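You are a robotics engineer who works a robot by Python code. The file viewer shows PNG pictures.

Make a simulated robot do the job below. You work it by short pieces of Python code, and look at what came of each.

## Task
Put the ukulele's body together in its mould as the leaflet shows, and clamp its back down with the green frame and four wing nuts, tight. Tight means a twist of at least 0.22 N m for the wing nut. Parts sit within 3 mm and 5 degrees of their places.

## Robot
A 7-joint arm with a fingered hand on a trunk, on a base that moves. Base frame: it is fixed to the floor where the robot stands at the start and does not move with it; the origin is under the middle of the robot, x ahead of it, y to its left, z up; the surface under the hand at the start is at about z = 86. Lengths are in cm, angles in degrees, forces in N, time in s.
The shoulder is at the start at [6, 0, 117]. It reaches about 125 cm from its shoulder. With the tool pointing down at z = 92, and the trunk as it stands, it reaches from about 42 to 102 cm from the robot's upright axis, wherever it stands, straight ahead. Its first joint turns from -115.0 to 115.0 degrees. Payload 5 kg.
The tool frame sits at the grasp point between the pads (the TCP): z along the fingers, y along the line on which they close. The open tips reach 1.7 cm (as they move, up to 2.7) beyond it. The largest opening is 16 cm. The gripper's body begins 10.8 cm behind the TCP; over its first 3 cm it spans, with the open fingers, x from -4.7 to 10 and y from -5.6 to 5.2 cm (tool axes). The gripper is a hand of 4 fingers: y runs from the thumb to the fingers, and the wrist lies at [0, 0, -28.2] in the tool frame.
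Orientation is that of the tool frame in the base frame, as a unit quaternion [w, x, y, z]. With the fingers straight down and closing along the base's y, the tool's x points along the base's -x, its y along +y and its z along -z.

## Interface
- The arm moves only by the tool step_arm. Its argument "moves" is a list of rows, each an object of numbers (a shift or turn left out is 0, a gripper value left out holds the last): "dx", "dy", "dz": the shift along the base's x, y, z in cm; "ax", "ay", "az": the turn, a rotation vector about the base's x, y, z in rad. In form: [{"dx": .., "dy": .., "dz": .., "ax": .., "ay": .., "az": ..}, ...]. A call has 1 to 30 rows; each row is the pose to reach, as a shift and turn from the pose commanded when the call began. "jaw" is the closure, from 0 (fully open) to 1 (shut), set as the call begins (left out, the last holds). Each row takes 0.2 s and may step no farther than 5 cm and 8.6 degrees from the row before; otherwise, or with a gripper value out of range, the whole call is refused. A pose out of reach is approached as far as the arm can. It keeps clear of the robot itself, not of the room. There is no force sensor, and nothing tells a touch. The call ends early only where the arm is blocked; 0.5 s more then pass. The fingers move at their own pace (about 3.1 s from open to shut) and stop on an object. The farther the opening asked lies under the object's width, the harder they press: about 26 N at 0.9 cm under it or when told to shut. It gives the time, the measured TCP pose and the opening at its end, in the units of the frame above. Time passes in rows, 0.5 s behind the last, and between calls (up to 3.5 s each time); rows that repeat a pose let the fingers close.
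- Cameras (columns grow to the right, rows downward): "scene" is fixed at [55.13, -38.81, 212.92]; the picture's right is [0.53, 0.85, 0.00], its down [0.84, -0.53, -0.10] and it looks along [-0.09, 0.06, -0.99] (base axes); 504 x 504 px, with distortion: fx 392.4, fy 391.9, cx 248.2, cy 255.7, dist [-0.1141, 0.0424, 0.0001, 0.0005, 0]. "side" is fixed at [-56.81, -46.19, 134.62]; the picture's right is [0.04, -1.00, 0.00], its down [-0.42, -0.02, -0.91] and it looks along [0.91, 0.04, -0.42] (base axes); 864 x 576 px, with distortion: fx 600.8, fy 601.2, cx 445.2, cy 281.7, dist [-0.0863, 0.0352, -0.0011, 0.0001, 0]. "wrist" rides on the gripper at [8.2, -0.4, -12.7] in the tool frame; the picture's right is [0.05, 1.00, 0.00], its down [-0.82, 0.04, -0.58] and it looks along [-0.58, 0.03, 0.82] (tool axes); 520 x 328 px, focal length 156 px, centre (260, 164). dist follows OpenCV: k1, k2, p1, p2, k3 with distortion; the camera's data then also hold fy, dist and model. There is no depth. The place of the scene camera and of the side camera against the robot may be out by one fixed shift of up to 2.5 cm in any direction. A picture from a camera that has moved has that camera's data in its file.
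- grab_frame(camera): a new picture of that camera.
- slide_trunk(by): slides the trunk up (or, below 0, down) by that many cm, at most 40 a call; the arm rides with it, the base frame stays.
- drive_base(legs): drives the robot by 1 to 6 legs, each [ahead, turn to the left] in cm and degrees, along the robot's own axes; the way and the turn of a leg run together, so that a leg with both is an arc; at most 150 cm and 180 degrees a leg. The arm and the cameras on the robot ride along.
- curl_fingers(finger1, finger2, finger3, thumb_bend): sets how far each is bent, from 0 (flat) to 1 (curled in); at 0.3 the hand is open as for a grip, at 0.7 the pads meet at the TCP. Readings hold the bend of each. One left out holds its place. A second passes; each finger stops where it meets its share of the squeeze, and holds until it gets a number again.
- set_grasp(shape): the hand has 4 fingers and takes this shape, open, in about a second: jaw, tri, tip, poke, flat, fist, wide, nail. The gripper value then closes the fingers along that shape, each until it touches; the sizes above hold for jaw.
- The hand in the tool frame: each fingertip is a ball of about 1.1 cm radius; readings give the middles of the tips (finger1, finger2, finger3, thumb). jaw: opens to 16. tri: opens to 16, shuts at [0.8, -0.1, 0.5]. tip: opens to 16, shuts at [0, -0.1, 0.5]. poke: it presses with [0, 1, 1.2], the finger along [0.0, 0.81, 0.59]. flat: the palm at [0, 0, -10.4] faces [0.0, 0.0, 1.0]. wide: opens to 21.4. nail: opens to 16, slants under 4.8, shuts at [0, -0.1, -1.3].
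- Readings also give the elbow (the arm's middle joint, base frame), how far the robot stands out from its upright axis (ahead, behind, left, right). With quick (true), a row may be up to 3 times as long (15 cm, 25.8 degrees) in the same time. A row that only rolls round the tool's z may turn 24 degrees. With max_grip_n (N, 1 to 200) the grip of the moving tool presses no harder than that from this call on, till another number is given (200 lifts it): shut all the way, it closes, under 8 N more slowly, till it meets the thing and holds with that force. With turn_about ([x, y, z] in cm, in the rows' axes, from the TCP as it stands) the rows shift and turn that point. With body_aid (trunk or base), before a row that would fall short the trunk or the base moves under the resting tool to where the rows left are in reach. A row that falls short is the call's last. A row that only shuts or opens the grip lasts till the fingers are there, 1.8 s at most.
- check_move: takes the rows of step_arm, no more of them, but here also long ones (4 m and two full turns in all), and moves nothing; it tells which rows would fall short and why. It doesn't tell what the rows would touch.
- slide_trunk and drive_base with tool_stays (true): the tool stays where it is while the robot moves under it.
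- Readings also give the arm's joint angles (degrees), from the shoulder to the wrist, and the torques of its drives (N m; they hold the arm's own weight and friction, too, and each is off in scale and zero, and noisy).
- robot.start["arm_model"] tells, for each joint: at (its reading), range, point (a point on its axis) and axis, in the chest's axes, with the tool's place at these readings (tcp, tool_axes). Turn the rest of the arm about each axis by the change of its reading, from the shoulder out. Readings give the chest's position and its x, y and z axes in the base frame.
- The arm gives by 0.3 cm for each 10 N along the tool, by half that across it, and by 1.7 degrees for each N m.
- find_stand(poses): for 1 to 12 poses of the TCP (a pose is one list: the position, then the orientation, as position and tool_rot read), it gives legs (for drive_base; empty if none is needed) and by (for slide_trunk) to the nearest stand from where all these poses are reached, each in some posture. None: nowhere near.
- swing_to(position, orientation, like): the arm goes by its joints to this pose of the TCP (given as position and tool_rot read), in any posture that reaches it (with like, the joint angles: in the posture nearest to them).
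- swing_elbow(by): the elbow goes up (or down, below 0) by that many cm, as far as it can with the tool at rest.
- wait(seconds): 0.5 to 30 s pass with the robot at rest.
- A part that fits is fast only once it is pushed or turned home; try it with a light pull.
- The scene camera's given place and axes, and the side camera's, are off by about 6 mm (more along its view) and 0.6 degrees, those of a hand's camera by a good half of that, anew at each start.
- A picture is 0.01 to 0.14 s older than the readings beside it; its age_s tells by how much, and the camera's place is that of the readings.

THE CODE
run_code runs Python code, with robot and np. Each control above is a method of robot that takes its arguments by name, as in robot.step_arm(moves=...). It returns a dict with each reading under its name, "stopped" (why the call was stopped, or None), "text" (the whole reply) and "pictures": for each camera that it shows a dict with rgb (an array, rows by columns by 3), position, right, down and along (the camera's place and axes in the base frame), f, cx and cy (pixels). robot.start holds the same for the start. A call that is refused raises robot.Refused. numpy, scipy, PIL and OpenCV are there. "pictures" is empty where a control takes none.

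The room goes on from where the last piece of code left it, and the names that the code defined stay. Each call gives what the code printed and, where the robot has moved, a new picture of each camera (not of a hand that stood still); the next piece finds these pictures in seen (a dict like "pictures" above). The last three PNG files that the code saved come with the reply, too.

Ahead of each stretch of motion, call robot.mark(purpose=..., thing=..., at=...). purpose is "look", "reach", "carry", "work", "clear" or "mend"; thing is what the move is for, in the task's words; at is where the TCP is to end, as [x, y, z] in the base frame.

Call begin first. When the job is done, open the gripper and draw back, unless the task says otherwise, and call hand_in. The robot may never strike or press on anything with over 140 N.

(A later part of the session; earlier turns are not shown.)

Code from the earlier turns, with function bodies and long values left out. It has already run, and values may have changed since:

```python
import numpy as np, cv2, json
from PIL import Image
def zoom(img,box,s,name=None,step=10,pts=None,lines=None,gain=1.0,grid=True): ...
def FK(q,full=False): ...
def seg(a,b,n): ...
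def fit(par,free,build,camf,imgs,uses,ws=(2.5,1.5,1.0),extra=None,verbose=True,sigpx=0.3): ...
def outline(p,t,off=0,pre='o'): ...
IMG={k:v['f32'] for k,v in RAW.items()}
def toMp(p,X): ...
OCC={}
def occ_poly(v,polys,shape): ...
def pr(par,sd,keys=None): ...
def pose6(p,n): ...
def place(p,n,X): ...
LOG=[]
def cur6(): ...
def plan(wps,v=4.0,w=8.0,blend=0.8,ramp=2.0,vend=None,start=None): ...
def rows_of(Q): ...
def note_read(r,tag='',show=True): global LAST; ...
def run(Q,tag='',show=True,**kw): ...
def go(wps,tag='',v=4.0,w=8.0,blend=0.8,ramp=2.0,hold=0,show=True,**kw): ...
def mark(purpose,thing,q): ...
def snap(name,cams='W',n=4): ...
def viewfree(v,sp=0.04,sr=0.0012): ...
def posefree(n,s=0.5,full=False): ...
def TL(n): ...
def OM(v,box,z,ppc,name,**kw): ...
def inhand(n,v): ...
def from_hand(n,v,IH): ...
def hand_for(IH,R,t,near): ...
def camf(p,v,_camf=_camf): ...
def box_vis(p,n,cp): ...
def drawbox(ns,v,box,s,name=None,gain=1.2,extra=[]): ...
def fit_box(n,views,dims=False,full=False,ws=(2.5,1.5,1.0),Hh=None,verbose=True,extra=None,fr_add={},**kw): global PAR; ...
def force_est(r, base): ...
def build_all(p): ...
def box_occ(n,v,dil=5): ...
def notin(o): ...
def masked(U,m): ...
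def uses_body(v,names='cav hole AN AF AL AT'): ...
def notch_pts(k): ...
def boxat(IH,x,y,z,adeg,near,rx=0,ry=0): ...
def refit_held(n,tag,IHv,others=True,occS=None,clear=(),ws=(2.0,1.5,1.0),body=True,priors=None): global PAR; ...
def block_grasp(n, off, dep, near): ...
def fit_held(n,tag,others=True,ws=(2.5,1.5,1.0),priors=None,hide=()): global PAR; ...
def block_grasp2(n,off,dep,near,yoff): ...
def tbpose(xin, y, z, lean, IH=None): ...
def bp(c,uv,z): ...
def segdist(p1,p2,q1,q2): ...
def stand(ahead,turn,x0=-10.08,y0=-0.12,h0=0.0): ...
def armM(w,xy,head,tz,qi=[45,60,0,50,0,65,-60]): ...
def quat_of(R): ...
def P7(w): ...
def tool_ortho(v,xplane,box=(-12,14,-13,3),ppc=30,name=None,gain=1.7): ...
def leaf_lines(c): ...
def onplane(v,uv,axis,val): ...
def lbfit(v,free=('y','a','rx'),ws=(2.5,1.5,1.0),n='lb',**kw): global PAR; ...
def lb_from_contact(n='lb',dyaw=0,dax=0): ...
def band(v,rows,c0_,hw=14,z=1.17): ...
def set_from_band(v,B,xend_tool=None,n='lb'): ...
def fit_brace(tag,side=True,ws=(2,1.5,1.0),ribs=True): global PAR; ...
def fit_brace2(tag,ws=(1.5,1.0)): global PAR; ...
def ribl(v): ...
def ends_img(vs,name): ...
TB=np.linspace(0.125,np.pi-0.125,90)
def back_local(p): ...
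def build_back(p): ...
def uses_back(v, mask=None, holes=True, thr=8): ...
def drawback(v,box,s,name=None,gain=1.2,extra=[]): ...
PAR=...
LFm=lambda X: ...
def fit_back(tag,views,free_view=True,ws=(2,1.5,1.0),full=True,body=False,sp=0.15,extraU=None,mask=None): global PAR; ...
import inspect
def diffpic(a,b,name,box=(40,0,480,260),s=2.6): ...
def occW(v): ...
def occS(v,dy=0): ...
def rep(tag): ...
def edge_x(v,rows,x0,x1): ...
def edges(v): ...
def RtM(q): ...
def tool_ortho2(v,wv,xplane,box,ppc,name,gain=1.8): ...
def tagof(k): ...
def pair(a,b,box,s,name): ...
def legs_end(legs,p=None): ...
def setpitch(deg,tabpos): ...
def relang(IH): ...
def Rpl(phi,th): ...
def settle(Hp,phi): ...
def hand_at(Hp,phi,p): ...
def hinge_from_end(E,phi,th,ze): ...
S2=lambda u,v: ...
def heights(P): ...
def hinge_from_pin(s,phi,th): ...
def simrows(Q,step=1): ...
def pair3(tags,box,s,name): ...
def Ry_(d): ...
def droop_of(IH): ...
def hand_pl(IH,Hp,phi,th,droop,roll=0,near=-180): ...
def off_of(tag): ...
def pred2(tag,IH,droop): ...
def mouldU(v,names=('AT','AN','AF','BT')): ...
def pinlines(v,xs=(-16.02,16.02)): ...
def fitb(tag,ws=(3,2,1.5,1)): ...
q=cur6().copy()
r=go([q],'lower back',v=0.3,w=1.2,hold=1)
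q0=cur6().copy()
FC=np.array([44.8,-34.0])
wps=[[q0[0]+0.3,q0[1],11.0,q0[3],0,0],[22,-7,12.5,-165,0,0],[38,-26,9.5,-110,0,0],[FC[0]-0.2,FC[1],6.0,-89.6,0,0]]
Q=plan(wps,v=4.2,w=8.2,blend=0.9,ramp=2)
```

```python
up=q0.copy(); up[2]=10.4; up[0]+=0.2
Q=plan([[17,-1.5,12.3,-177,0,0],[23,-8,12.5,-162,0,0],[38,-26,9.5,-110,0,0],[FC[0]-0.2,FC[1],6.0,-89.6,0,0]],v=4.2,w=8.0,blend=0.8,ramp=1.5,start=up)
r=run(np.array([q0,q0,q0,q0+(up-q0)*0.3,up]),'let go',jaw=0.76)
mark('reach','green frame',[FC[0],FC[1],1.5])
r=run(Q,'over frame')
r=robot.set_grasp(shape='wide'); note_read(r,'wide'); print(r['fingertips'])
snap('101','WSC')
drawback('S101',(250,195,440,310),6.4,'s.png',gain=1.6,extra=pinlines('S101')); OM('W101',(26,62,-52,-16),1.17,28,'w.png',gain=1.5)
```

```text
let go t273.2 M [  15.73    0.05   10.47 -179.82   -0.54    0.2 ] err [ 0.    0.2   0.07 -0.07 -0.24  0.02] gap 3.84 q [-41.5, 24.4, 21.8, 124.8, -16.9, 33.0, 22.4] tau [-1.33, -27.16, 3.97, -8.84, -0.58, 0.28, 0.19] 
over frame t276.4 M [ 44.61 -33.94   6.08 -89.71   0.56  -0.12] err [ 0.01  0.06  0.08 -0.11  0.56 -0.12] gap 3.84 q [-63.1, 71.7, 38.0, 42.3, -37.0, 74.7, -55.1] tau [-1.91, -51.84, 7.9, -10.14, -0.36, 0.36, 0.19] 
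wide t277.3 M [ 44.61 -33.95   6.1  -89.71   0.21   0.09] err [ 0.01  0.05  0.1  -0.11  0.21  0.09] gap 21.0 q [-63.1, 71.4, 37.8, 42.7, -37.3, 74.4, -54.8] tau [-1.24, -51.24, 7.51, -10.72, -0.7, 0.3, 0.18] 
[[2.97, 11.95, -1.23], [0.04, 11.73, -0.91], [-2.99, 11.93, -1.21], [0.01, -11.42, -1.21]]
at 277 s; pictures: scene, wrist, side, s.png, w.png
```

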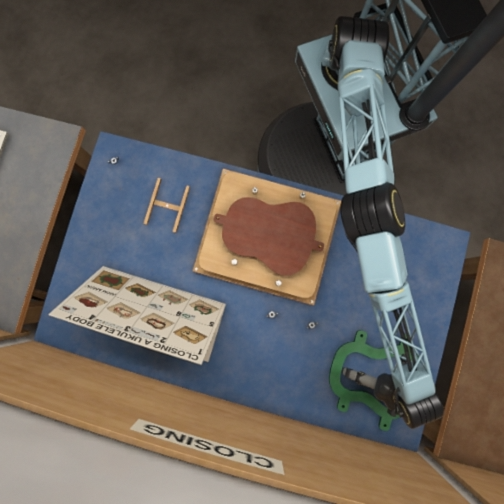

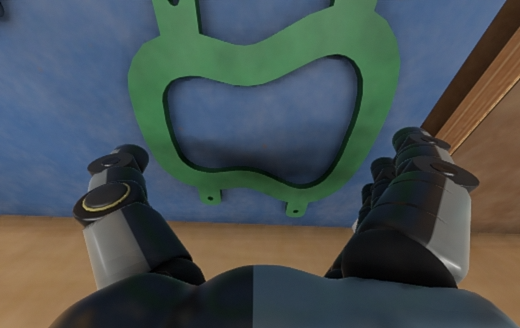

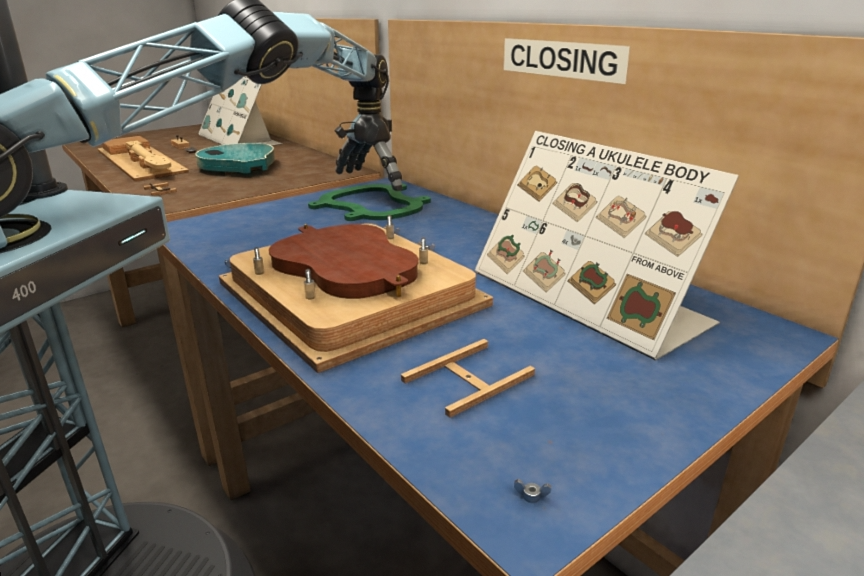

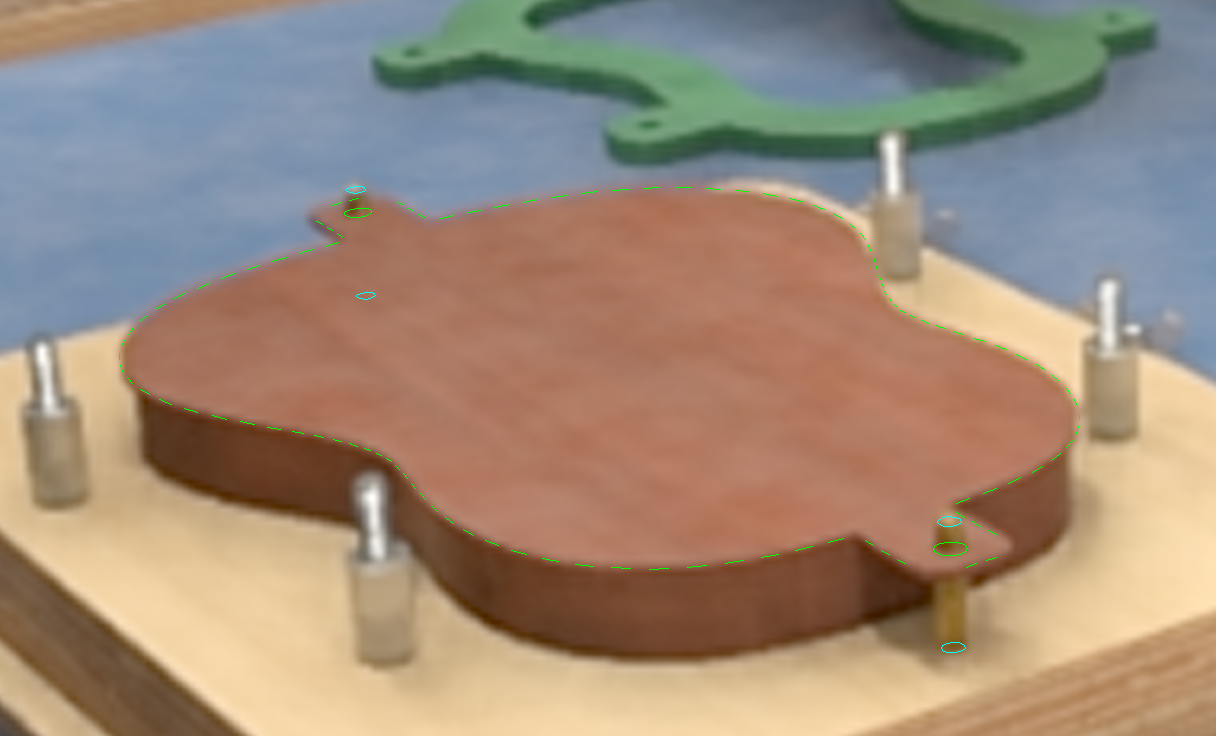

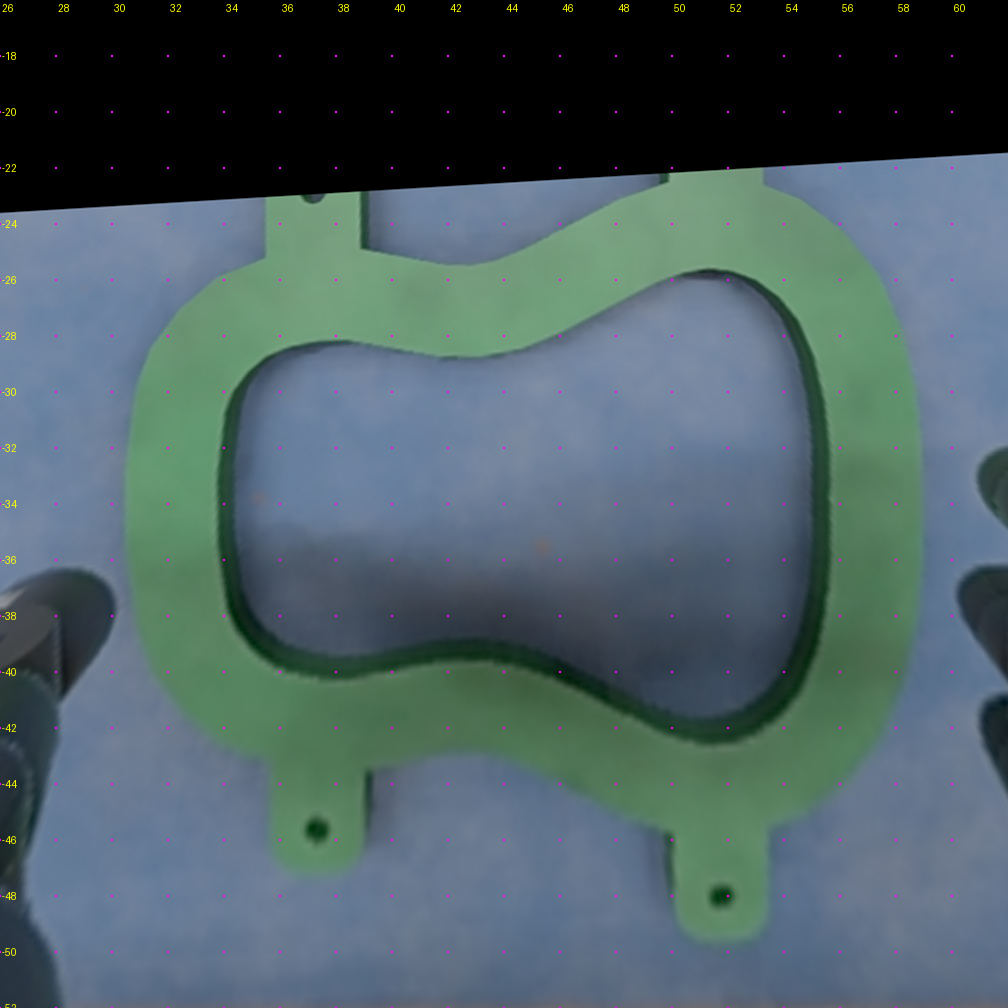

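```python
PAR.update(fo=0.45,fi=2.9,fw=1.68,fth=1.2,fhr=0.47,fxN=-7.5,fyN=11.44,fxT=6.98,fyT=13.94,frx=44.75,fry=-34.1,frz=1.2,fra=np.radians(0.45),frrx=0.,frry=0.)
TF=np.linspace(0,2*np.pi,181)
def frame_local(p):
    c={}; o=outline(p,TF,p['fo']); i=outline(p,TF,-p['fi'])
    c['Fo']=np.c_[o,0*TF]; c['Fi']=np.c_[i,0*TF]; a=np.linspace(0,2*np.pi,17)
    for e,x,y in(('N',p['fxN'],p['fyN']),('T',p['fxT'],p['fyT'])):
        for s,sn in((1,'N'),(-1,'F')):
            c['Fh'+sn+e]=np.c_[x+p['fhr']*np.cos(a),s*y+p['fhr']*np.sin(a),0*a]
            for k,kn in((1,'a'),(-1,'b')): c['Fl'+sn+e+kn]=seg(np.array([x+k*p['fw'],s*(y-1.8),0]),np.array([x+k*p['fw'],s*(y+0.5),0]),7)
            c['Fe'+sn+e]=seg(np.array([x-0.5,s*(y+p['fw']-0.05),0]),np.array([x+0.5,s*(y+p['fw']-0.05),0]),5)
    return c
def build_frame(p):
    c={}
    for k,X in frame_local(p).items(): c[k]=place(p,'fr',X); c[k+'_b']=place(p,'fr',X-[0,0,p['fth']])
    return c
def uses_frame(v,bottom=True,thr=8):
    cam=camf(PAR,v); L=frame_local(PAR); R,t=pose6(PAR,'fr'); cl=R.T@(toMp(PAR,cam.p)-t); U=[]; Hh,Ww=IMG[v].shape[:2]
    vm=lambda X,uv,v=v:((OCC[v][np.clip(uv[:,1].round().astype(int),0,Hh-1),np.clip(uv[:,0].round().astype(int),0,Ww-1)]==0) if v in OCC else np.ones(len(X),bool))&(uv[:,1]>3)
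    for k,X in L.items():
        ok=np.ones(len(X),bool); tg=np.gradient(X,axis=0); n=np.cross(tg,[0,0,1])
        if k=='Fo': ok=(np.abs(X[:,0]-PAR['fxN'])>2.2)&(np.abs(X[:,0]-PAR['fxT'])>2.2)
        if k=='Fi': n=-n
        if k[1]=='l': n=np.tile([1. if k[-1]=='a' else -1.,0,0],(len(X),1))
        if k[1]=='e': n=np.tile([0,np.sign(X[0,1]),0],(len(X),1))
        if k[1]=='h':
            if v[0]=='W': U.append((k,v,vm,dict(thr=thr)))
            continue
        n=n/np.linalg.norm(n,axis=1,keepdims=True); d=cl-X; d/=np.linalg.norm(d,axis=1,keepdims=True); f=(d*n).sum(1)
        wpx=np.linalg.norm(cam.proj(place(PAR,'fr',X))-cam.proj(place(PAR,'fr',X-[0,0,PAR['fth']])),axis=1)*np.abs(f)/np.maximum(np.hypot(d[:,0],d[:,1]),1e-3)
        good=(f<0)|(wpx>2.5)
        U.append((k,v,(lambda X,uv,m=ok&good:m&vm(X,uv)),dict(thr=thr)))
        if bottom: U.append((k+'_b',v,(lambda X,uv,m=ok&(f>0)&(wpx>2.5):m&vm(X,uv)),dict(thr=thr,wt=0.6)))
    return U
def drawframe(v,box,s,name=None,gain=1.3,extra=[]):
    c=camf(PAR,v); cv_=build_frame(PAR); L=list(extra)
    for k in frame_local(PAR):
        uv=c.proj(cv_[k]); L+=[([uv[i],uv[i+1]],(255,0,255)) for i in range(0,len(uv)-1,1 if k[1]=='h' else 2)]
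    return zoom(IMG[v],box,s,name,lines=L,gain=gain,grid=False)
def fit_frame(views,ws=(3,2,1.5,1),shape=False,full=True,extraU=None,sp=0.15,bottom=True,show=True):
    global PAR
    for w in ws:
        U=sum([uses_frame(v,bottom) for v in views],[])+(extraU() if extraU else [])
        fr=posefree('fr',0.4,full) if full is not None else {}
        if shape: fr.update({k:(PAR[k],0.15) for k in('fo','fi','fw','fth','fhr','fxN','fyN','fxT','fyT')})
        for v in views:
            if v[0]=='W': fr.update(viewfree(v,sp,0.003))
        PAR,sd,meas=fit(PAR,fr,lambda p:{**build_frame(p),**(build_all(p) if extraU else {})},camf,IMG,U,ws=(w,),verbose=False)
    if show: pr(PAR,sd)
    return meas
occ_poly('W101',[[(70,328),(70,170),(115,140),(152,142),(150,190),(210,275),(210,328)],[(315,328),(355,225),(360,160),(395,122),(485,122),(485,328)],[(0,328),(0,258),(520,258),(520,328)]],IMG['W101'].shape)
occ_poly('S100',[[(250,100),(385,100),(385,240),(250,240)],[(385,210),(400,210),(400,240),(385,240)]],IMG['S100'].shape)
occ_poly('S101',[[(380,150),(408,150),(408,194),(380,194)],[(385,212),(397,212),(397,240),(385,240)]],IMG['S101'].shape)
m=fit_frame(['W101','C100','S101'],shape=True)
print(off_of('101').round(2)); IHf=inhand('fr','W101'); print(IHf[1].round(2),IHf[0].round(3))
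L=frame_local(PAR); print('inner x',L['Fi'][:,0].min().round(2),L['Fi'][:,0].max().round(2),'at y=3',np.interp(3,L['Fi'][:20,1],L['Fi'][:20,0]).round(2))
drawframe('W101',(110,0,420,230),3.9,'w.png'); drawframe('S101',(300,175,440,230),8.5,'s.png')
```

```text
{'frx': (44.734, 0.012), 'fry': (-33.975, 0.01), 'fra': (0.008, 0.001), 'frz': (1.177, 0.008), 'frrx': (-0.001, 0.001), 'frry': (0.0, 0.001), 'fo': (0.614, 0.007), 'fi': (2.667, 0.006), 'fw': (1.688, 0.007), 'fth': (1.126, 0.01), 'fhr': (0.422, 0.011), 'fxN': (-7.475, 0.01), 'fyN': (11.408, 0.015), 'fxT': (6.981, 0.016), 'fyT': (13.931, 0.023), 'W101dx': (-0.149, 0.023), 'W101dy': (0.175, 0.026), 'W101dz': (0.069, 0.014), 'W101rx': (0.001, 0.001), 'W101ry': (-0.001, 0.001), 'W101rz': (-0.001, 0.001)}
[0.09 0.2  0.15 0.05 0.15 0.06]
[-0.19  0.05  4.97] [[-0.     1.     0.003]
 [ 1.     0.    -0.001]
 [-0.001  0.003 -1.   ]]
inner x -10.98 11.03 at y=3 10.91
at 277 s; pictures: w.png, s.png
```

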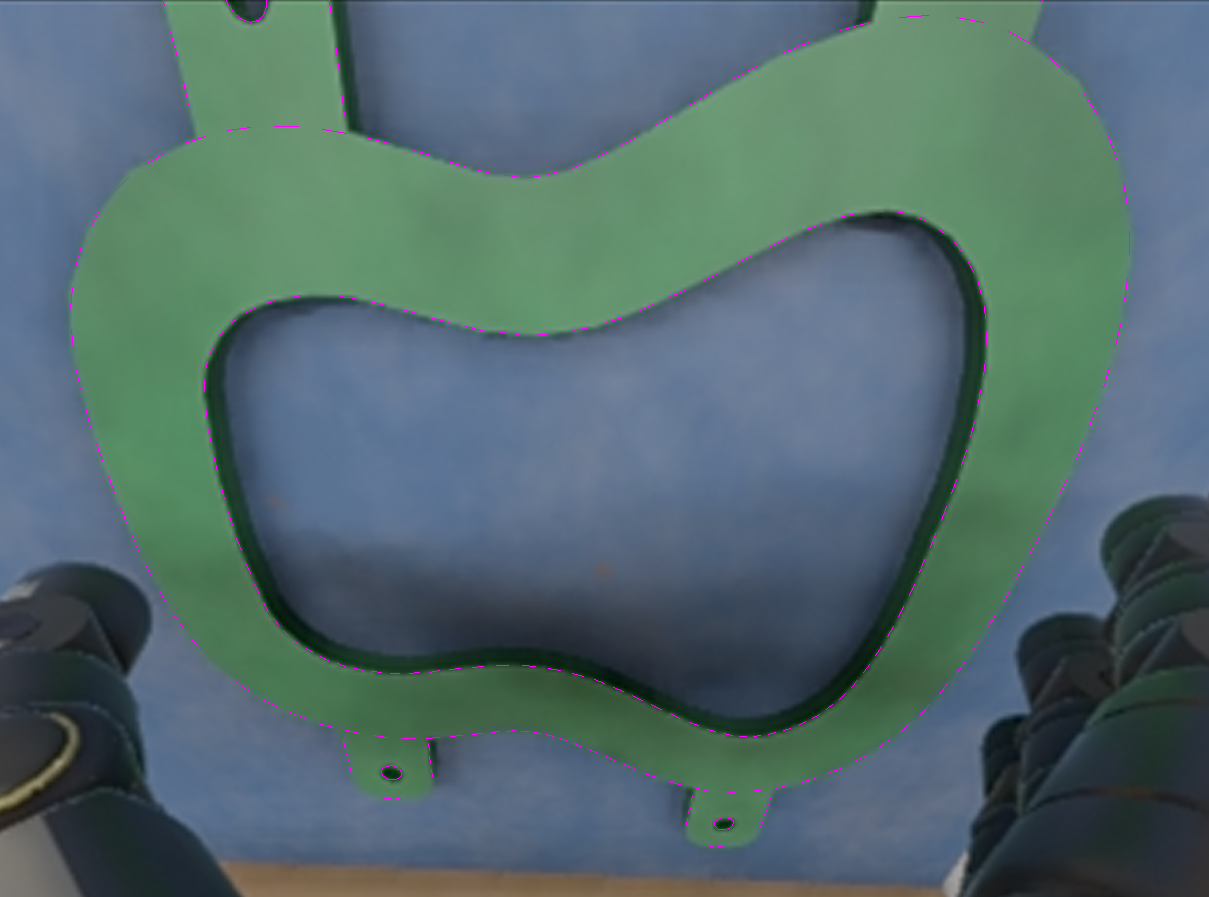

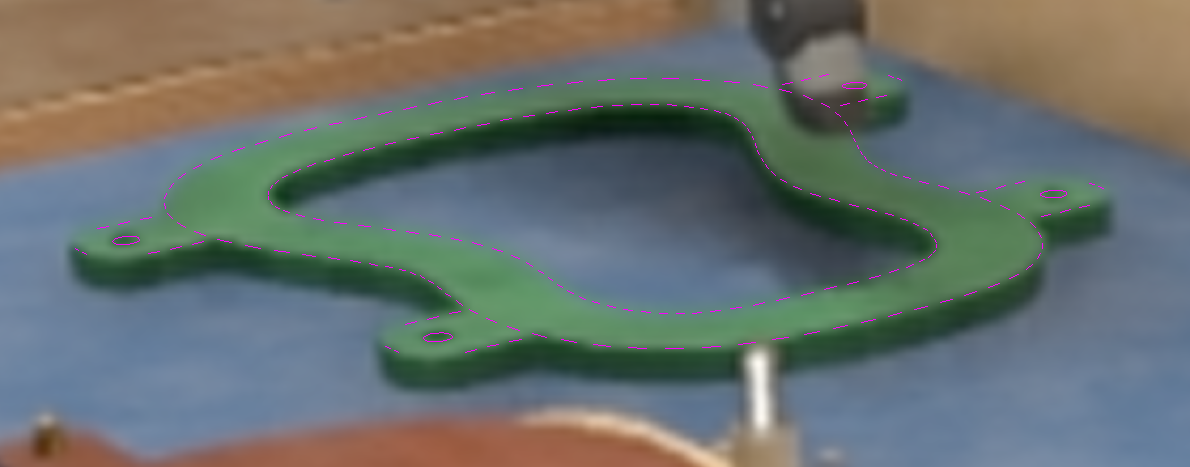

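```python
q0=cur6().copy(); qi=q0+[0.24,-0.19,-4.38,0.0,-0.15,-0.6]
Q=np.array([q0+(qi-q0)*np.array([g,g,f,g,g,g]) for f,g in ((0.04,0.2),(0.15,0.55),(0.33,0.85),(0.55,1),(0.76,1),(0.92,1),(1,1),(1,1))])
r=run(Q,'into frame',jaw=0.26,max_grip_n=200); print(r['fingertips'],r['bend'])
snap('102','WS')
OCC.pop('W102',None); occ_poly('W102',[[(108,328),(108,150),(135,135),(168,135),(178,150),(178,185),(207,275),(207,328)],[(315,328),(332,200),(332,150),(347,135),(348,116),(385,113),(440,150),(460,328)],[(0,328),(0,258),(520,258),(520,328)]],IMG['W102'].shape)
m=fit_frame(['W102'],full=None); print(off_of('102').round(2)); IHf=inhand('fr','W102'); print(IHf[1].round(2),IHf[0].round(3))
drawframe('W102',(60,0,470,260),3,'w.png',gain=1.7)
```

```text
into frame t279.3 M [ 44.85 -34.04   1.57 -89.61  -0.11  -0.3 ] err [ 0.01  0.15 -0.05 -0.01  0.04  0.3 ] gap 15.9 q [-63.3, 73.9, 37.0, 43.1, -37.5, 71.0, -54.6] tau [-1.07, -50.91, 6.93, -10.77, -0.64, 0.25, 0.2] 
[[2.91, 8.94, 0.59], [0.0, 9.01, 0.67], [-3.02, 8.9, 0.75], [-0.03, -9.22, 0.46]] [0.31, 0.3, 0.31, 0.3]
{'W102dx': (-0.115, 0.01), 'W102dy': (0.053, 0.011), 'W102dz': (-0.076, 0.005), 'W102rx': (0.001, 0.0), 'W102ry': (0.0, 0.001), 'W102rz': (-0.001, 0.0)}
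[0.08 0.31 0.07 0.01 0.04 0.26]
[-0.09 -0.19  0.52] [[ 0.001  1.    -0.001]
 [ 1.    -0.001  0.006]
 [ 0.006 -0.001 -1.   ]]
at 279 s; pictures: scene, wrist, side, w.png
```

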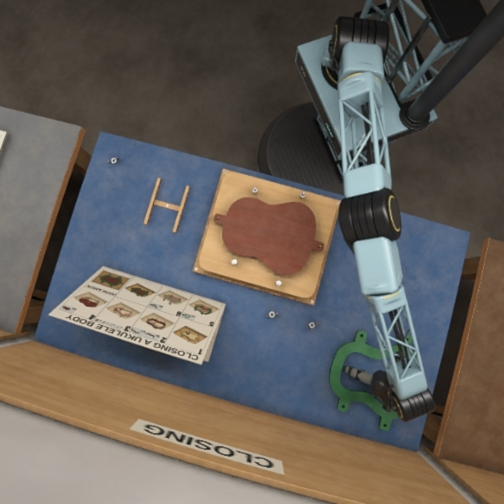

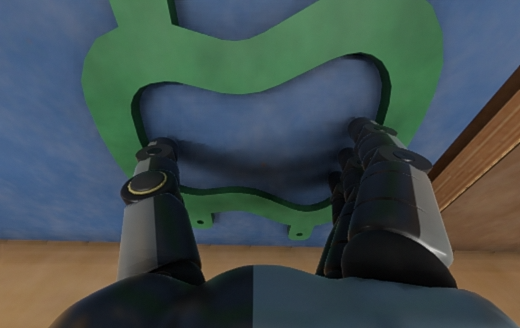

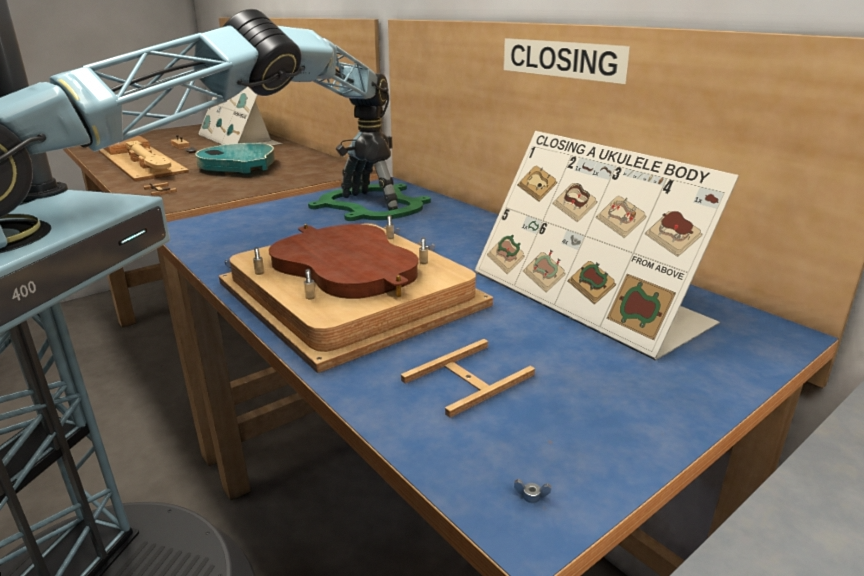

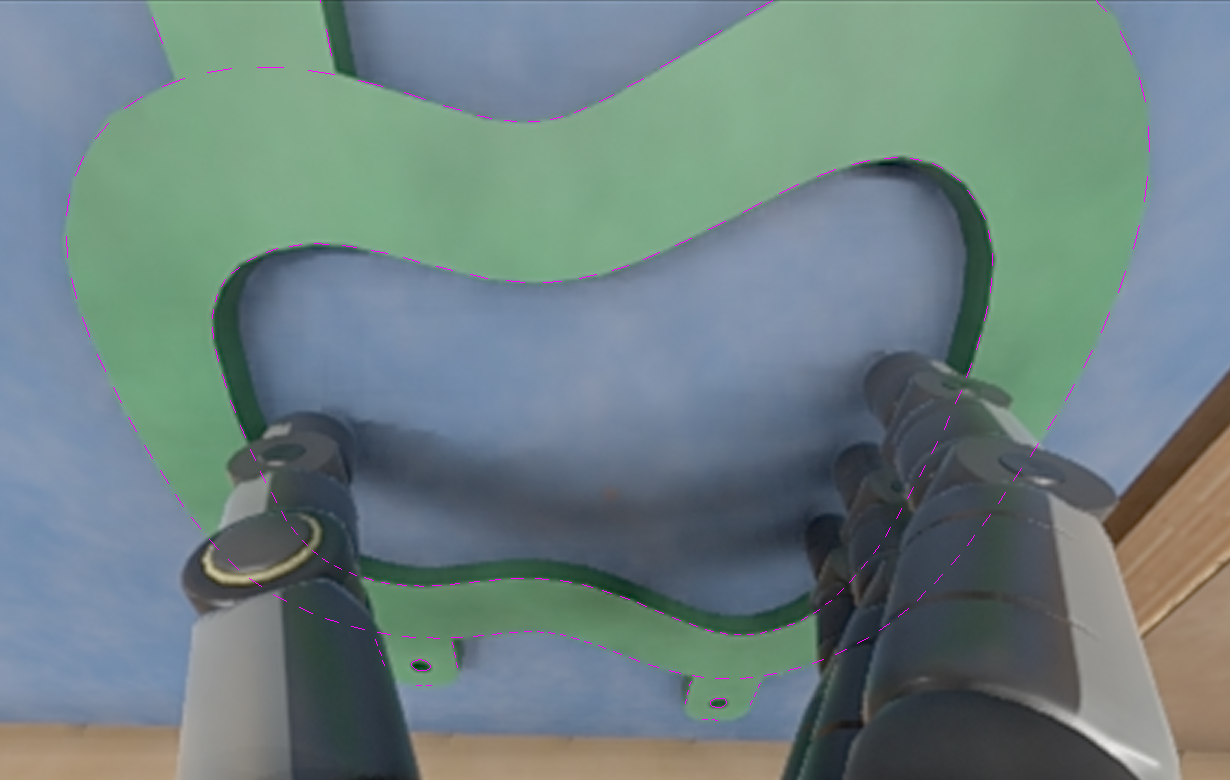

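```python
q0=cur6().copy(); qg=q0+[0,-0.05,-0.22,0,0,0]
r=run(np.array([q0+(qg-q0)*f for f in (0.4,1,1,1)]),'spread',jaw=0.15); print(r['fingertips'],r['bend'])
snap('103','W'); rg=r
def occF(v): occ_poly(v,[[(102,328),(102,150),(130,133),(165,135),(175,150),(176,185),(207,275),(207,328)],[(315,328),(334,200),(334,150),(350,135),(352,116),(392,113),(448,150),(465,328)],[(0,328),(0,258),(520,258),(520,328)]],IMG[v].shape)
occF('W103'); m=fit_frame(['W103'],full=None,sp=0.3,show=False); IHf=inhand('fr','W103'); print(IHf[1].round(2),IHf[0].round(3))
mark('carry','green frame',[0,0,10.0])
q1=qg+[0,0,1.1,0,0,0]
r=run(np.array([qg+(q1-qg)*f for f in (0.25,0.7,1,1)]),'lift frame'); print(r['fingertips'],r['bend'])
snap('104','WS')
diffpic('W103','W104','w.png'); drawframe('S104',(300,165,440,230),8.5,'s.png')
```

```text
spread t281.2 M [ 44.85 -34.11   1.53 -89.61  -0.01  -0.26] err [ 0.01  0.13  0.13 -0.01  0.14  0.34] gap 18.28 q [-63.5, 74.2, 37.0, 42.5, -37.5, 71.3, -54.8] tau [-1.48, -48.45, 7.79, -9.86, -0.08, 0.35, 0.01] 
[[3.03, 9.89, 0.07], [-0.09, 10.11, 0.0], [-3.03, 9.96, 0.14], [-0.05, -9.89, -0.14]] [0.24, 0.23, 0.24, 0.15]
[-0.04  0.01  0.48] [[ 0.001  1.     0.001]
 [ 1.    -0.001  0.004]
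 [ 0.004  0.001 -1.   ]]
lift frame t282.5 M [ 45.04 -34.1    2.44 -89.61   0.08  -0.72] err [ 0.2   0.14 -0.06 -0.01  0.23 -0.12] gap 18.39 q [-63.3, 73.7, 37.3, 42.5, -37.1, 71.6, -55.0] tau [0.02, -53.77, 7.47, -11.01, -0.51, 0.28, 0.27] 
[[3.03, 10.17, 0.09], [-0.03, 10.22, 0.07], [-2.96, 10.03, 0.0], [0.0, -9.77, 0.02]] [0.23, 0.22, 0.23, 0.13]
at 282 s; pictures: scene, wrist, side, w.png, s.png
```

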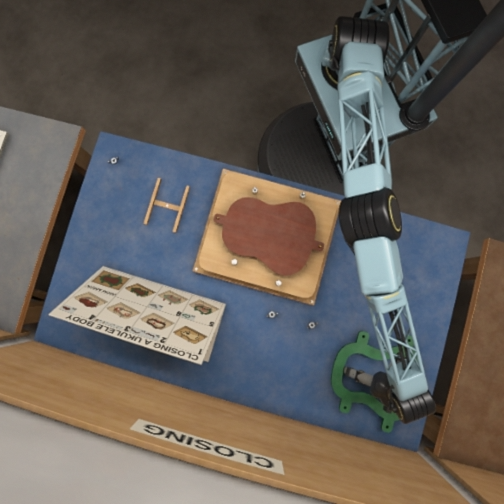

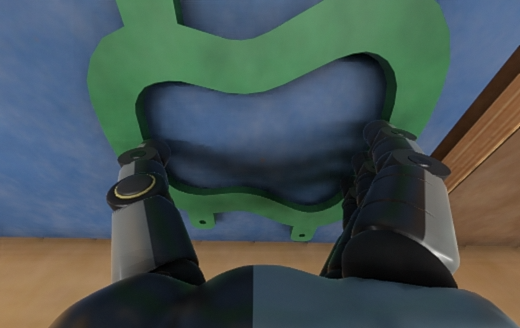

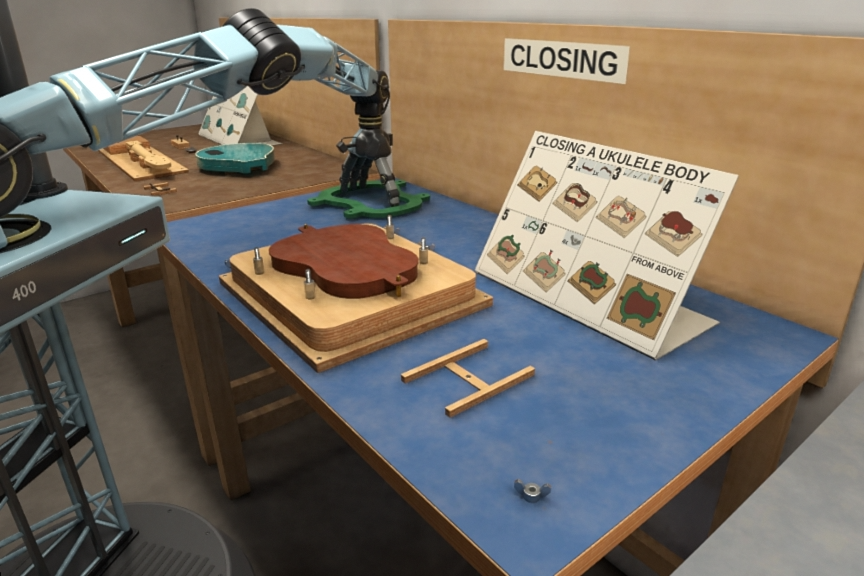

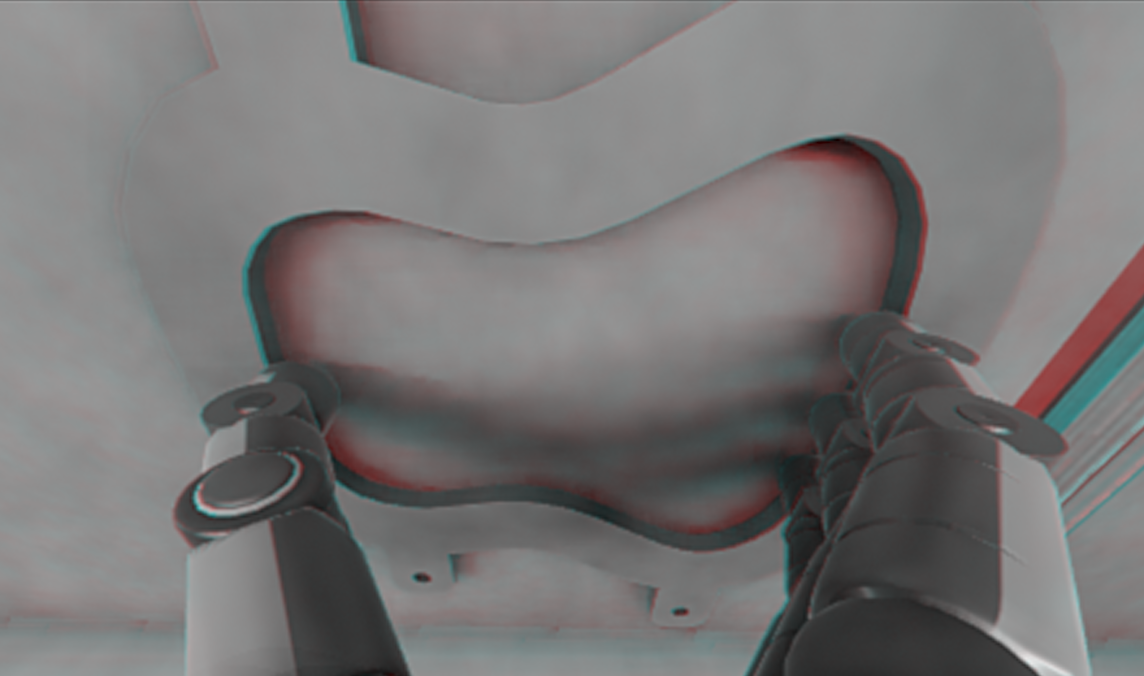

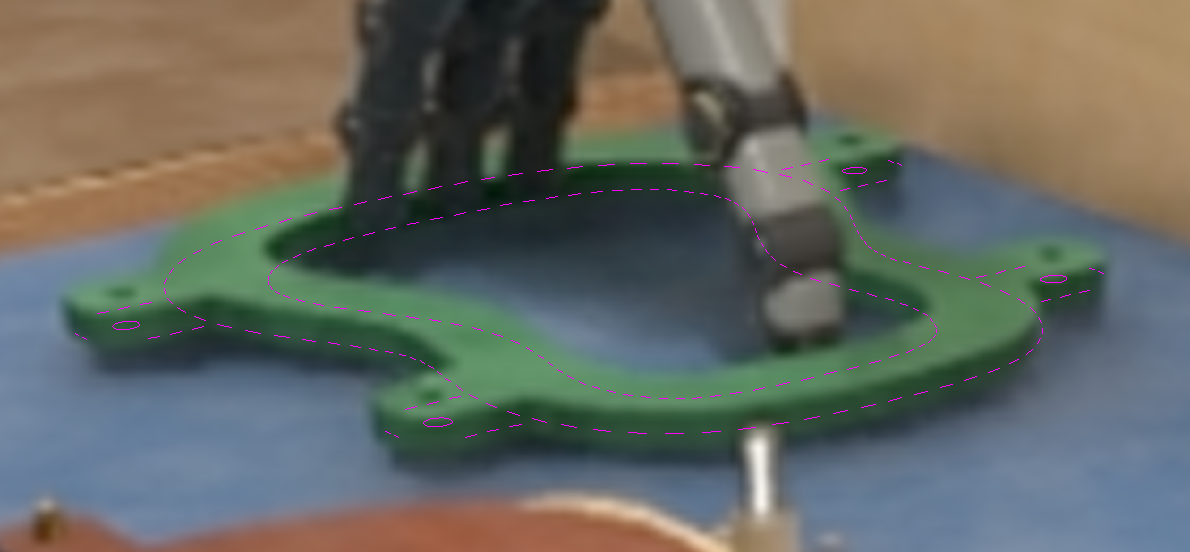

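```python
IH103=IHf; occF('W104'); from_hand('fr','W104',IH103)
occ_poly('S104',[[(335,140),(404,140),(402,207),(386,207),(380,186),(368,186),(368,197),(338,197)],[(385,212),(397,212),(397,240),(385,240)]],IMG['S104'].shape)
m=fit_frame(['W104','S104'],sp=0.15); IH104=inhand('fr','W104')
def repf(IH):
    print([ (IH[0]@p+IH[1]).round(2).tolist() for p in([-11,0,0],[11,0,0],[0,12,0],[0,-12,0])],'yaw %.2f'%np.degrees(np.arcsin(IH[0][0,0])))
repf(IH103); repf(IH104); print(np.degrees([PAR['fra'],PAR['frrx'],PAR['frry']]).round(2),off_of('104').round(2))
print(force_est(r,LOG[-3]).round(1))
```

```text
{'frx': (45.252, 0.107), 'fry': (-34.178, 0.067), 'fra': (0.005, 0.002), 'frz': (1.941, 0.037), 'frrx': (-0.001, 0.001), 'frry': (-0.016, 0.001), 'W104dx': (-0.005, 0.117), 'W104dy': (0.102, 0.032), 'W104dz': (0.045, 0.039), 'W104rx': (-0.001, 0.001), 'W104ry': (-0.001, 0.002), 'W104rz': (-0.002, 0.002)}
[[-0.05, -10.99, 0.43], [-0.04, 11.01, 0.52], [11.96, 0.0, 0.48], [-12.04, 0.02, 0.47]] yaw 0.03
[[-0.05, -10.86, 0.5], [-0.04, 11.14, 0.44], [11.96, 0.14, 0.51], [-12.04, 0.15, 0.44]] yaw 0.03
[ 0.27 -0.08 -0.93] [ 0.26  0.11 -0.09 -0.16  0.24 -0.18]
Traceback (most recent call last):
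  File "code192", line 7, in <module>
    print(force_est(r,LOG[-3]).round(1))
          ~~~~~~~~~^^^^^^^^^^^
  File "code50", line 5, in force_est
    q=np.array(r['joint angles']); J=np.zeros((7,3)); p0=FK(q)[0]
                                                         ~~^^^
  File "code7", line 9, in FK
    Ri=Rot.from_rotvec(JA[i]*np.radians(q[i]-q0[i])).as_matrix()
                                             ~~^^^
IndexError: index 6 is out of bounds for axis 0 with size 6
at 282 s; pictures: none, as the robot has not moved
```

```python
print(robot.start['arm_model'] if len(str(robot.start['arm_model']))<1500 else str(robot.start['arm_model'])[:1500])
src=inspect.getsource(FK); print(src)
IHfr=IH104
qF=hand_for(IHfr,np.eye(3),np.array([0,0,12.2]),-90)-np.array([0.2,0.05,0.05,0,0,0]); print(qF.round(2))
c0=cur6().copy()
Q1=plan([[c0[0]-0.6,c0[1]+0.5,5.3,c0[3],c0[4],c0[5]]],v=1.6,ramp=1.5)
Q2=plan([[41.5,-31,10.0,-89.8,0,0],[33,-24.5,13.6,-90,0,0],[5,-3.5,13.9,*qF[3:]],qF],v=3.4,w=6,blend=1.1,ramp=3,start=Q1[-1])
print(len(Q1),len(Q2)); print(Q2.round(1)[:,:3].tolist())
```

```text
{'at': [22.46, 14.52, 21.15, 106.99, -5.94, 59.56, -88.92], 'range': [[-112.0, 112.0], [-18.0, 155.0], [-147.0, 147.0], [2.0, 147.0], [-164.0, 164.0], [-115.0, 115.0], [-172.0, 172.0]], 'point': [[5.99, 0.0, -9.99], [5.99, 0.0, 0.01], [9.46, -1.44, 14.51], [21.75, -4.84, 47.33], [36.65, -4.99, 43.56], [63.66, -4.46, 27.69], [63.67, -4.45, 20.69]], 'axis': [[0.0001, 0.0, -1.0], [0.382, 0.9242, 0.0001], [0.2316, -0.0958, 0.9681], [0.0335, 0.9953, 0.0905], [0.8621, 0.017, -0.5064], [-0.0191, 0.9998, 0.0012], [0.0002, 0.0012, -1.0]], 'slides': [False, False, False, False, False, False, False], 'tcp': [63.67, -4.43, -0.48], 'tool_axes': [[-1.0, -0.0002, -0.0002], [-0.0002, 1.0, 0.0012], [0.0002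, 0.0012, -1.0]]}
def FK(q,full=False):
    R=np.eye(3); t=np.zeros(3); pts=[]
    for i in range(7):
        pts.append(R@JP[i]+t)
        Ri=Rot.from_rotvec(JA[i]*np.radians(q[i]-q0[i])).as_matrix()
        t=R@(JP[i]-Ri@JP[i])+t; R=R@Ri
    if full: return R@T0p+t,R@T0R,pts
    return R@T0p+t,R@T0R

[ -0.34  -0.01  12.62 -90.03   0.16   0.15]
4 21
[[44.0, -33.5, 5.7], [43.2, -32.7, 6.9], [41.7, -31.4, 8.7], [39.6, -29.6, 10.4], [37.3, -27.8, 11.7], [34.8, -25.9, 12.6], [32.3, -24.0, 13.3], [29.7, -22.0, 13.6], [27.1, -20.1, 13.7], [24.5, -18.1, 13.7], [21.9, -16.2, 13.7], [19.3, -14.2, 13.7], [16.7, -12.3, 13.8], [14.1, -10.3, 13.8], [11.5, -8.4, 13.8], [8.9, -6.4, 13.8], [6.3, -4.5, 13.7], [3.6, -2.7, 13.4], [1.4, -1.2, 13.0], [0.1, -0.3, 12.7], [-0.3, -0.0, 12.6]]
at 282 s; pictures: none, as the robot has not moved
```

```python
QAT=np.array(robot.start['arm_model']['at'],float); exec(src.replace('q0[i]','QAT[i]'))
def framepix(v):
    g=IMG[v]; f=(g[...,1]-0.5*(g[...,0]+g[...,2]))/(g.sum(2)+1e-6); return cv2.GaussianBlur(f.astype(np.float32),(0,0),1.0)
r=run(Q1,'lift more'); snap('105','W',3)
occF('W105'); from_hand('fr','W105',IH104); m=fit_frame(['W105'],sp=0.01,show=False); IH105=inhand('fr','W105'); repf(IH104); repf(IH105)
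dz=max(abs((IH105[0]@p+IH105[1])[2]-(IH104[0]@p+IH104[1])[2]) for p in([-11,0,0],[11,0,0])); print('dz',dz)
if dz<0.1:
    r=run(np.vstack([Q2,Q2[-1:],Q2[-1:]]),'over studs'); print(r['fingertips'])
    snap('106','WSC'); from_hand('fr','W106',IH105)
    drawframe('W106',(60,0,470,260),3,'w.png',gain=1.5); drawframe('S106',(240,190,450,310),5.8,'s.png')
```

```text
lift more t283.8 M [ 44.33 -33.59   5.3  -89.61  -0.03  -0.77] err [ 0.09  0.15 -0.   -0.01  0.12 -0.17] gap 18.0 q [-62.1, 70.7, 37.5, 45.4, -36.4, 72.1, -54.6] tau [-0.53, -51.39, 8.83, -11.33, -0.51, 0.27, 0.26] 
[[-0.05, -10.86, 0.5], [-0.04, 11.14, 0.44], [11.96, 0.14, 0.51], [-12.04, 0.15, 0.44]] yaw 0.03
[[0.13, -11.08, 0.87], [-0.05, 10.91, 0.11], [12.04, 0.02, 0.59], [-11.96, -0.19, 0.39]] yaw -0.48
dz 0.3724819407536689
at 284 s; pictures: scene, wrist, side
```

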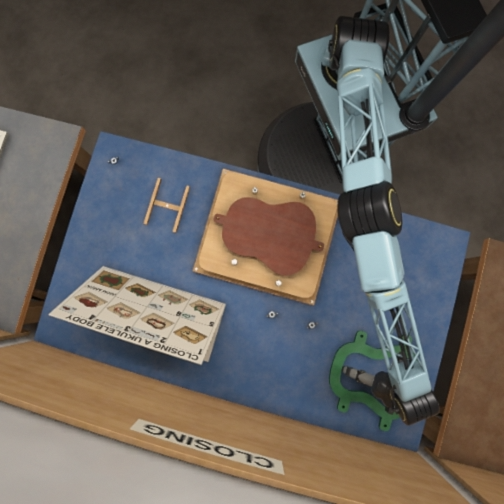

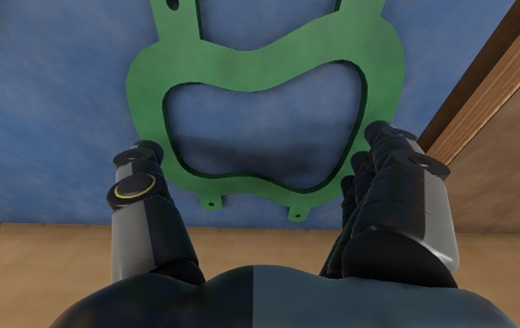

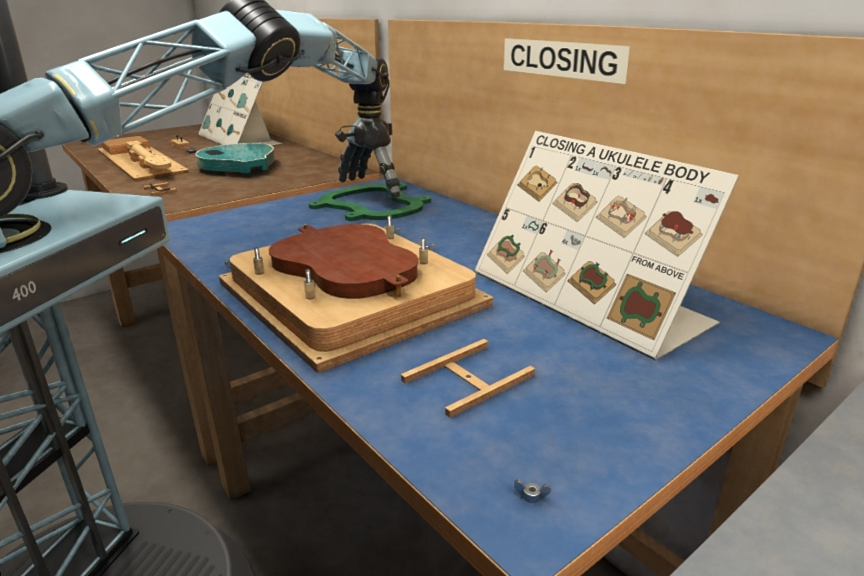

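```python
for L in LOG[-5:]: print(L['tag'],L['t'],L['finger_gap'],L['bend'],L['fingertips'],L['joint torques'])
snap('105','WSC')
PAR.update(frx=44.7,fry=-34.0,frz=1.177,fra=0.008,frrx=0.,frry=0.)
for k in('dx','dy','dz','rx','ry','rz'): PAR['W105'+k]=0.
m=fit_frame(['W105'],ws=(6,5,4,3,2,1.5,1),full=False,sp=0.05); print(off_of('105').round(2)); IHf=inhand('fr','W105'); repf(IHf)
drawframe('W105',(60,0,470,260),3,'w.png',gain=1.6)
ims=[zoom(IMG[v],(365,160,410,215),11,gain=1.8,grid=False) for v in('S102','S104')]
im=Image.new('RGB',(ims[0].width*2+4,ims[0].height)); im.paste(ims[0],(0,0)); im.paste(ims[1],(ims[0].width+4,0)); im.save('s.png')
ims=[tool_ortho(v,1.3,(-13,-6,-8,2),60,None,gain=2.0) for v in('W102','W103','W104','W105')]
print(type(ims[0]))
```

```text
wide 277.3 21.0 [0.08, 0.1, 0.08, 0.0] [[2.97, 11.95, -1.23], [0.04, 11.73, -0.91], [-2.99, 11.93, -1.21], [0.01, -11.42, -1.21]] [-1.24, -51.24, 7.51, -10.72, -0.7, 0.3, 0.18]
into frame 279.3 15.9 [0.31, 0.3, 0.31, 0.3] [[2.91, 8.94, 0.59], [0.0, 9.01, 0.67], [-3.02, 8.9, 0.75], [-0.03, -9.22, 0.46]] [-1.07, -50.91, 6.93, -10.77, -0.64, 0.25, 0.2]
spread 281.2 18.28 [0.24, 0.23, 0.24, 0.15] [[3.03, 9.89, 0.07], [-0.09, 10.11, 0.0], [-3.03, 9.96, 0.14], [-0.05, -9.89, -0.14]] [-1.48, -48.45, 7.79, -9.86, -0.08, 0.35, 0.01]
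lift frame 282.5 18.39 [0.23, 0.22, 0.23, 0.13] [[3.03, 10.17, 0.09], [-0.03, 10.22, 0.07], [-2.96, 10.03, 0.0], [0.0, -9.77, 0.02]] [0.02, -53.77, 7.47, -11.01, -0.51, 0.28, 0.27]
lift more 283.8 18.0 [0.22, 0.22, 0.22, 0.14] [[3.03, 10.17, 0.09], [0.04, 10.07, -0.09], [-2.96, 10.03, 0.0], [-0.09, -10.39, -0.13]] [-0.53, -51.39, 8.83, -11.33, -0.51, 0.27, 0.26]
{'frx': (44.8, 0.058), 'fry': (-34.3, 0.051), 'fra': (0.01, 0.003), 'W105dx': (0.0, 0.05), 'W105dy': (0.0, 0.05), 'W105dz': (0.071, 0.007), 'W105rx': (-0.001, 0.001), 'W105ry': (-0.001, 0.002), 'W105rz': (-0.001, 0.002)}
[ 0.14  0.01  0.07  0.07  0.24 -0.2 ]
[[-0.59, -10.64, 4.04], [-0.56, 11.35, 4.35], [11.42, 0.34, 4.21], [-12.58, 0.37, 4.18]] yaw 0.09
<class 'PIL.Image.Image'>
at 284 s; pictures: w.png, s.png
```

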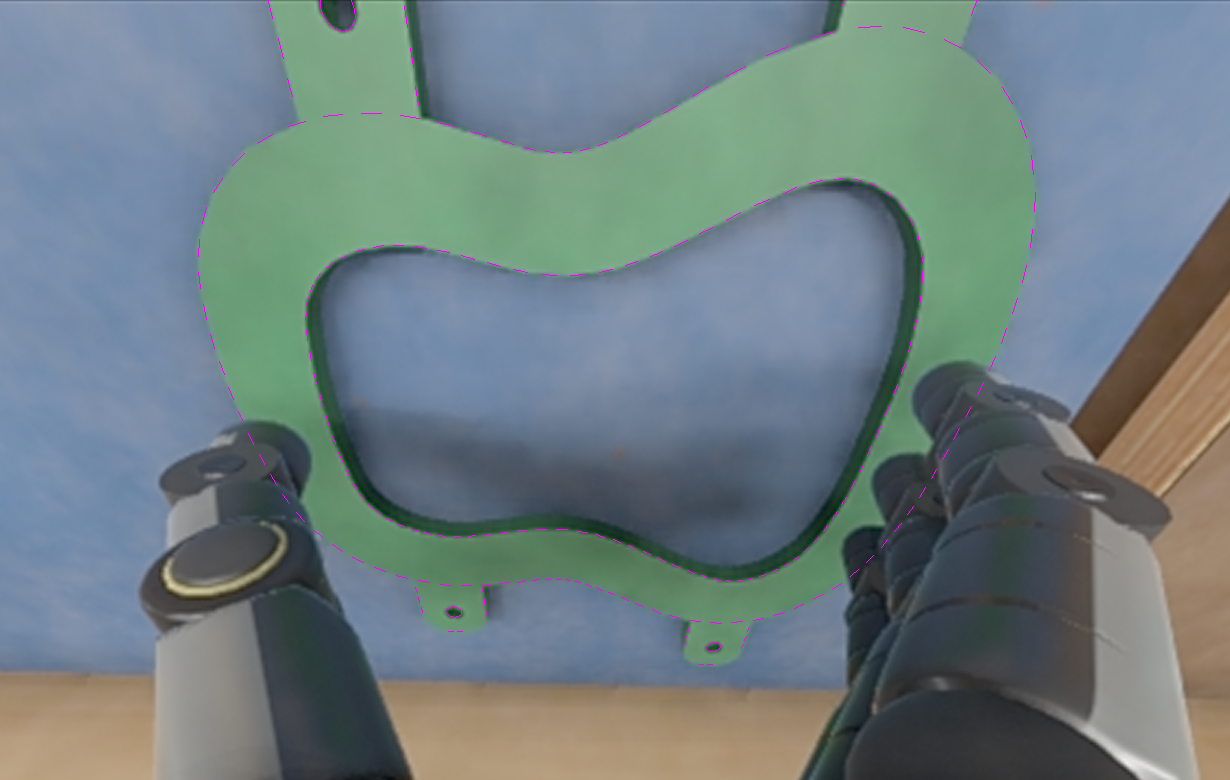

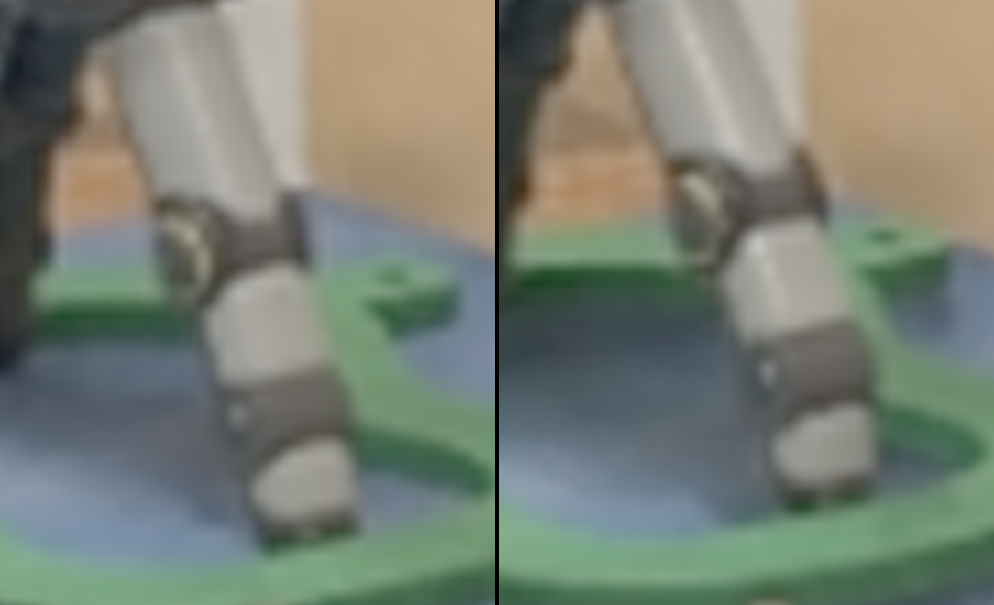

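```python
OFF=off_of('105'); OFF[3:]=[0,0.2,0]
R,t=pose6(PAR,'fr'); qi=np.array([t[0]+0.12,t[1],1.5,np.degrees(PAR['fra'])-90,0,-0.7])-OFF; print(qi.round(2))
mark('mend','green frame',qi)
c0=cur6().copy()
Q=np.array([c0+(qi-c0)*np.array([g,g,f,g,g,g]) for f,g in ((0.06,0.3),(0.25,0.75),(0.52,1),(0.78,1),(0.94,1),(1,1),(1,1))])
r=run(Q,'into frame',jaw=0.225); print(r['fingertips'],r['bend'])
snap('107','W'); occF('W107'); m=fit_frame(['W107'],full=False,sp=0.1,show=False); repf(inhand('fr','W107')); print(off_of('107').round(2))
drawframe('W107',(60,0,470,260),3,'w.png',gain=1.7)
```

```text
[ 44.78 -34.31   1.43 -89.44  -0.2   -0.7 ]
into frame t285.3 M [ 44.87 -34.23   1.42 -89.61   0.03  -0.62] err [ 0.09  0.08 -0.01 -0.17  0.23  0.08] gap 16.78 q [-63.4, 74.2, 36.6, 42.4, -36.7, 71.0, -55.2] tau [-1.08, -50.44, 7.66, -9.86, -0.6, 0.31, 0.19] 
[[3.03, 9.41, 0.45], [0.06, 9.31, 0.39], [-3.01, 9.47, 0.5], [-0.03, -9.39, 0.21]] [0.28, 0.28, 0.28, 0.26]
[[-0.06, -11.1, 0.24], [-0.0, 10.89, 0.51], [11.97, -0.14, 0.39], [-12.03, -0.07, 0.35]] yaw 0.15
[ 0.18  0.11  0.12 -0.24  0.29  0.  ]
at 285 s; pictures: scene, wrist, side, w.png
```

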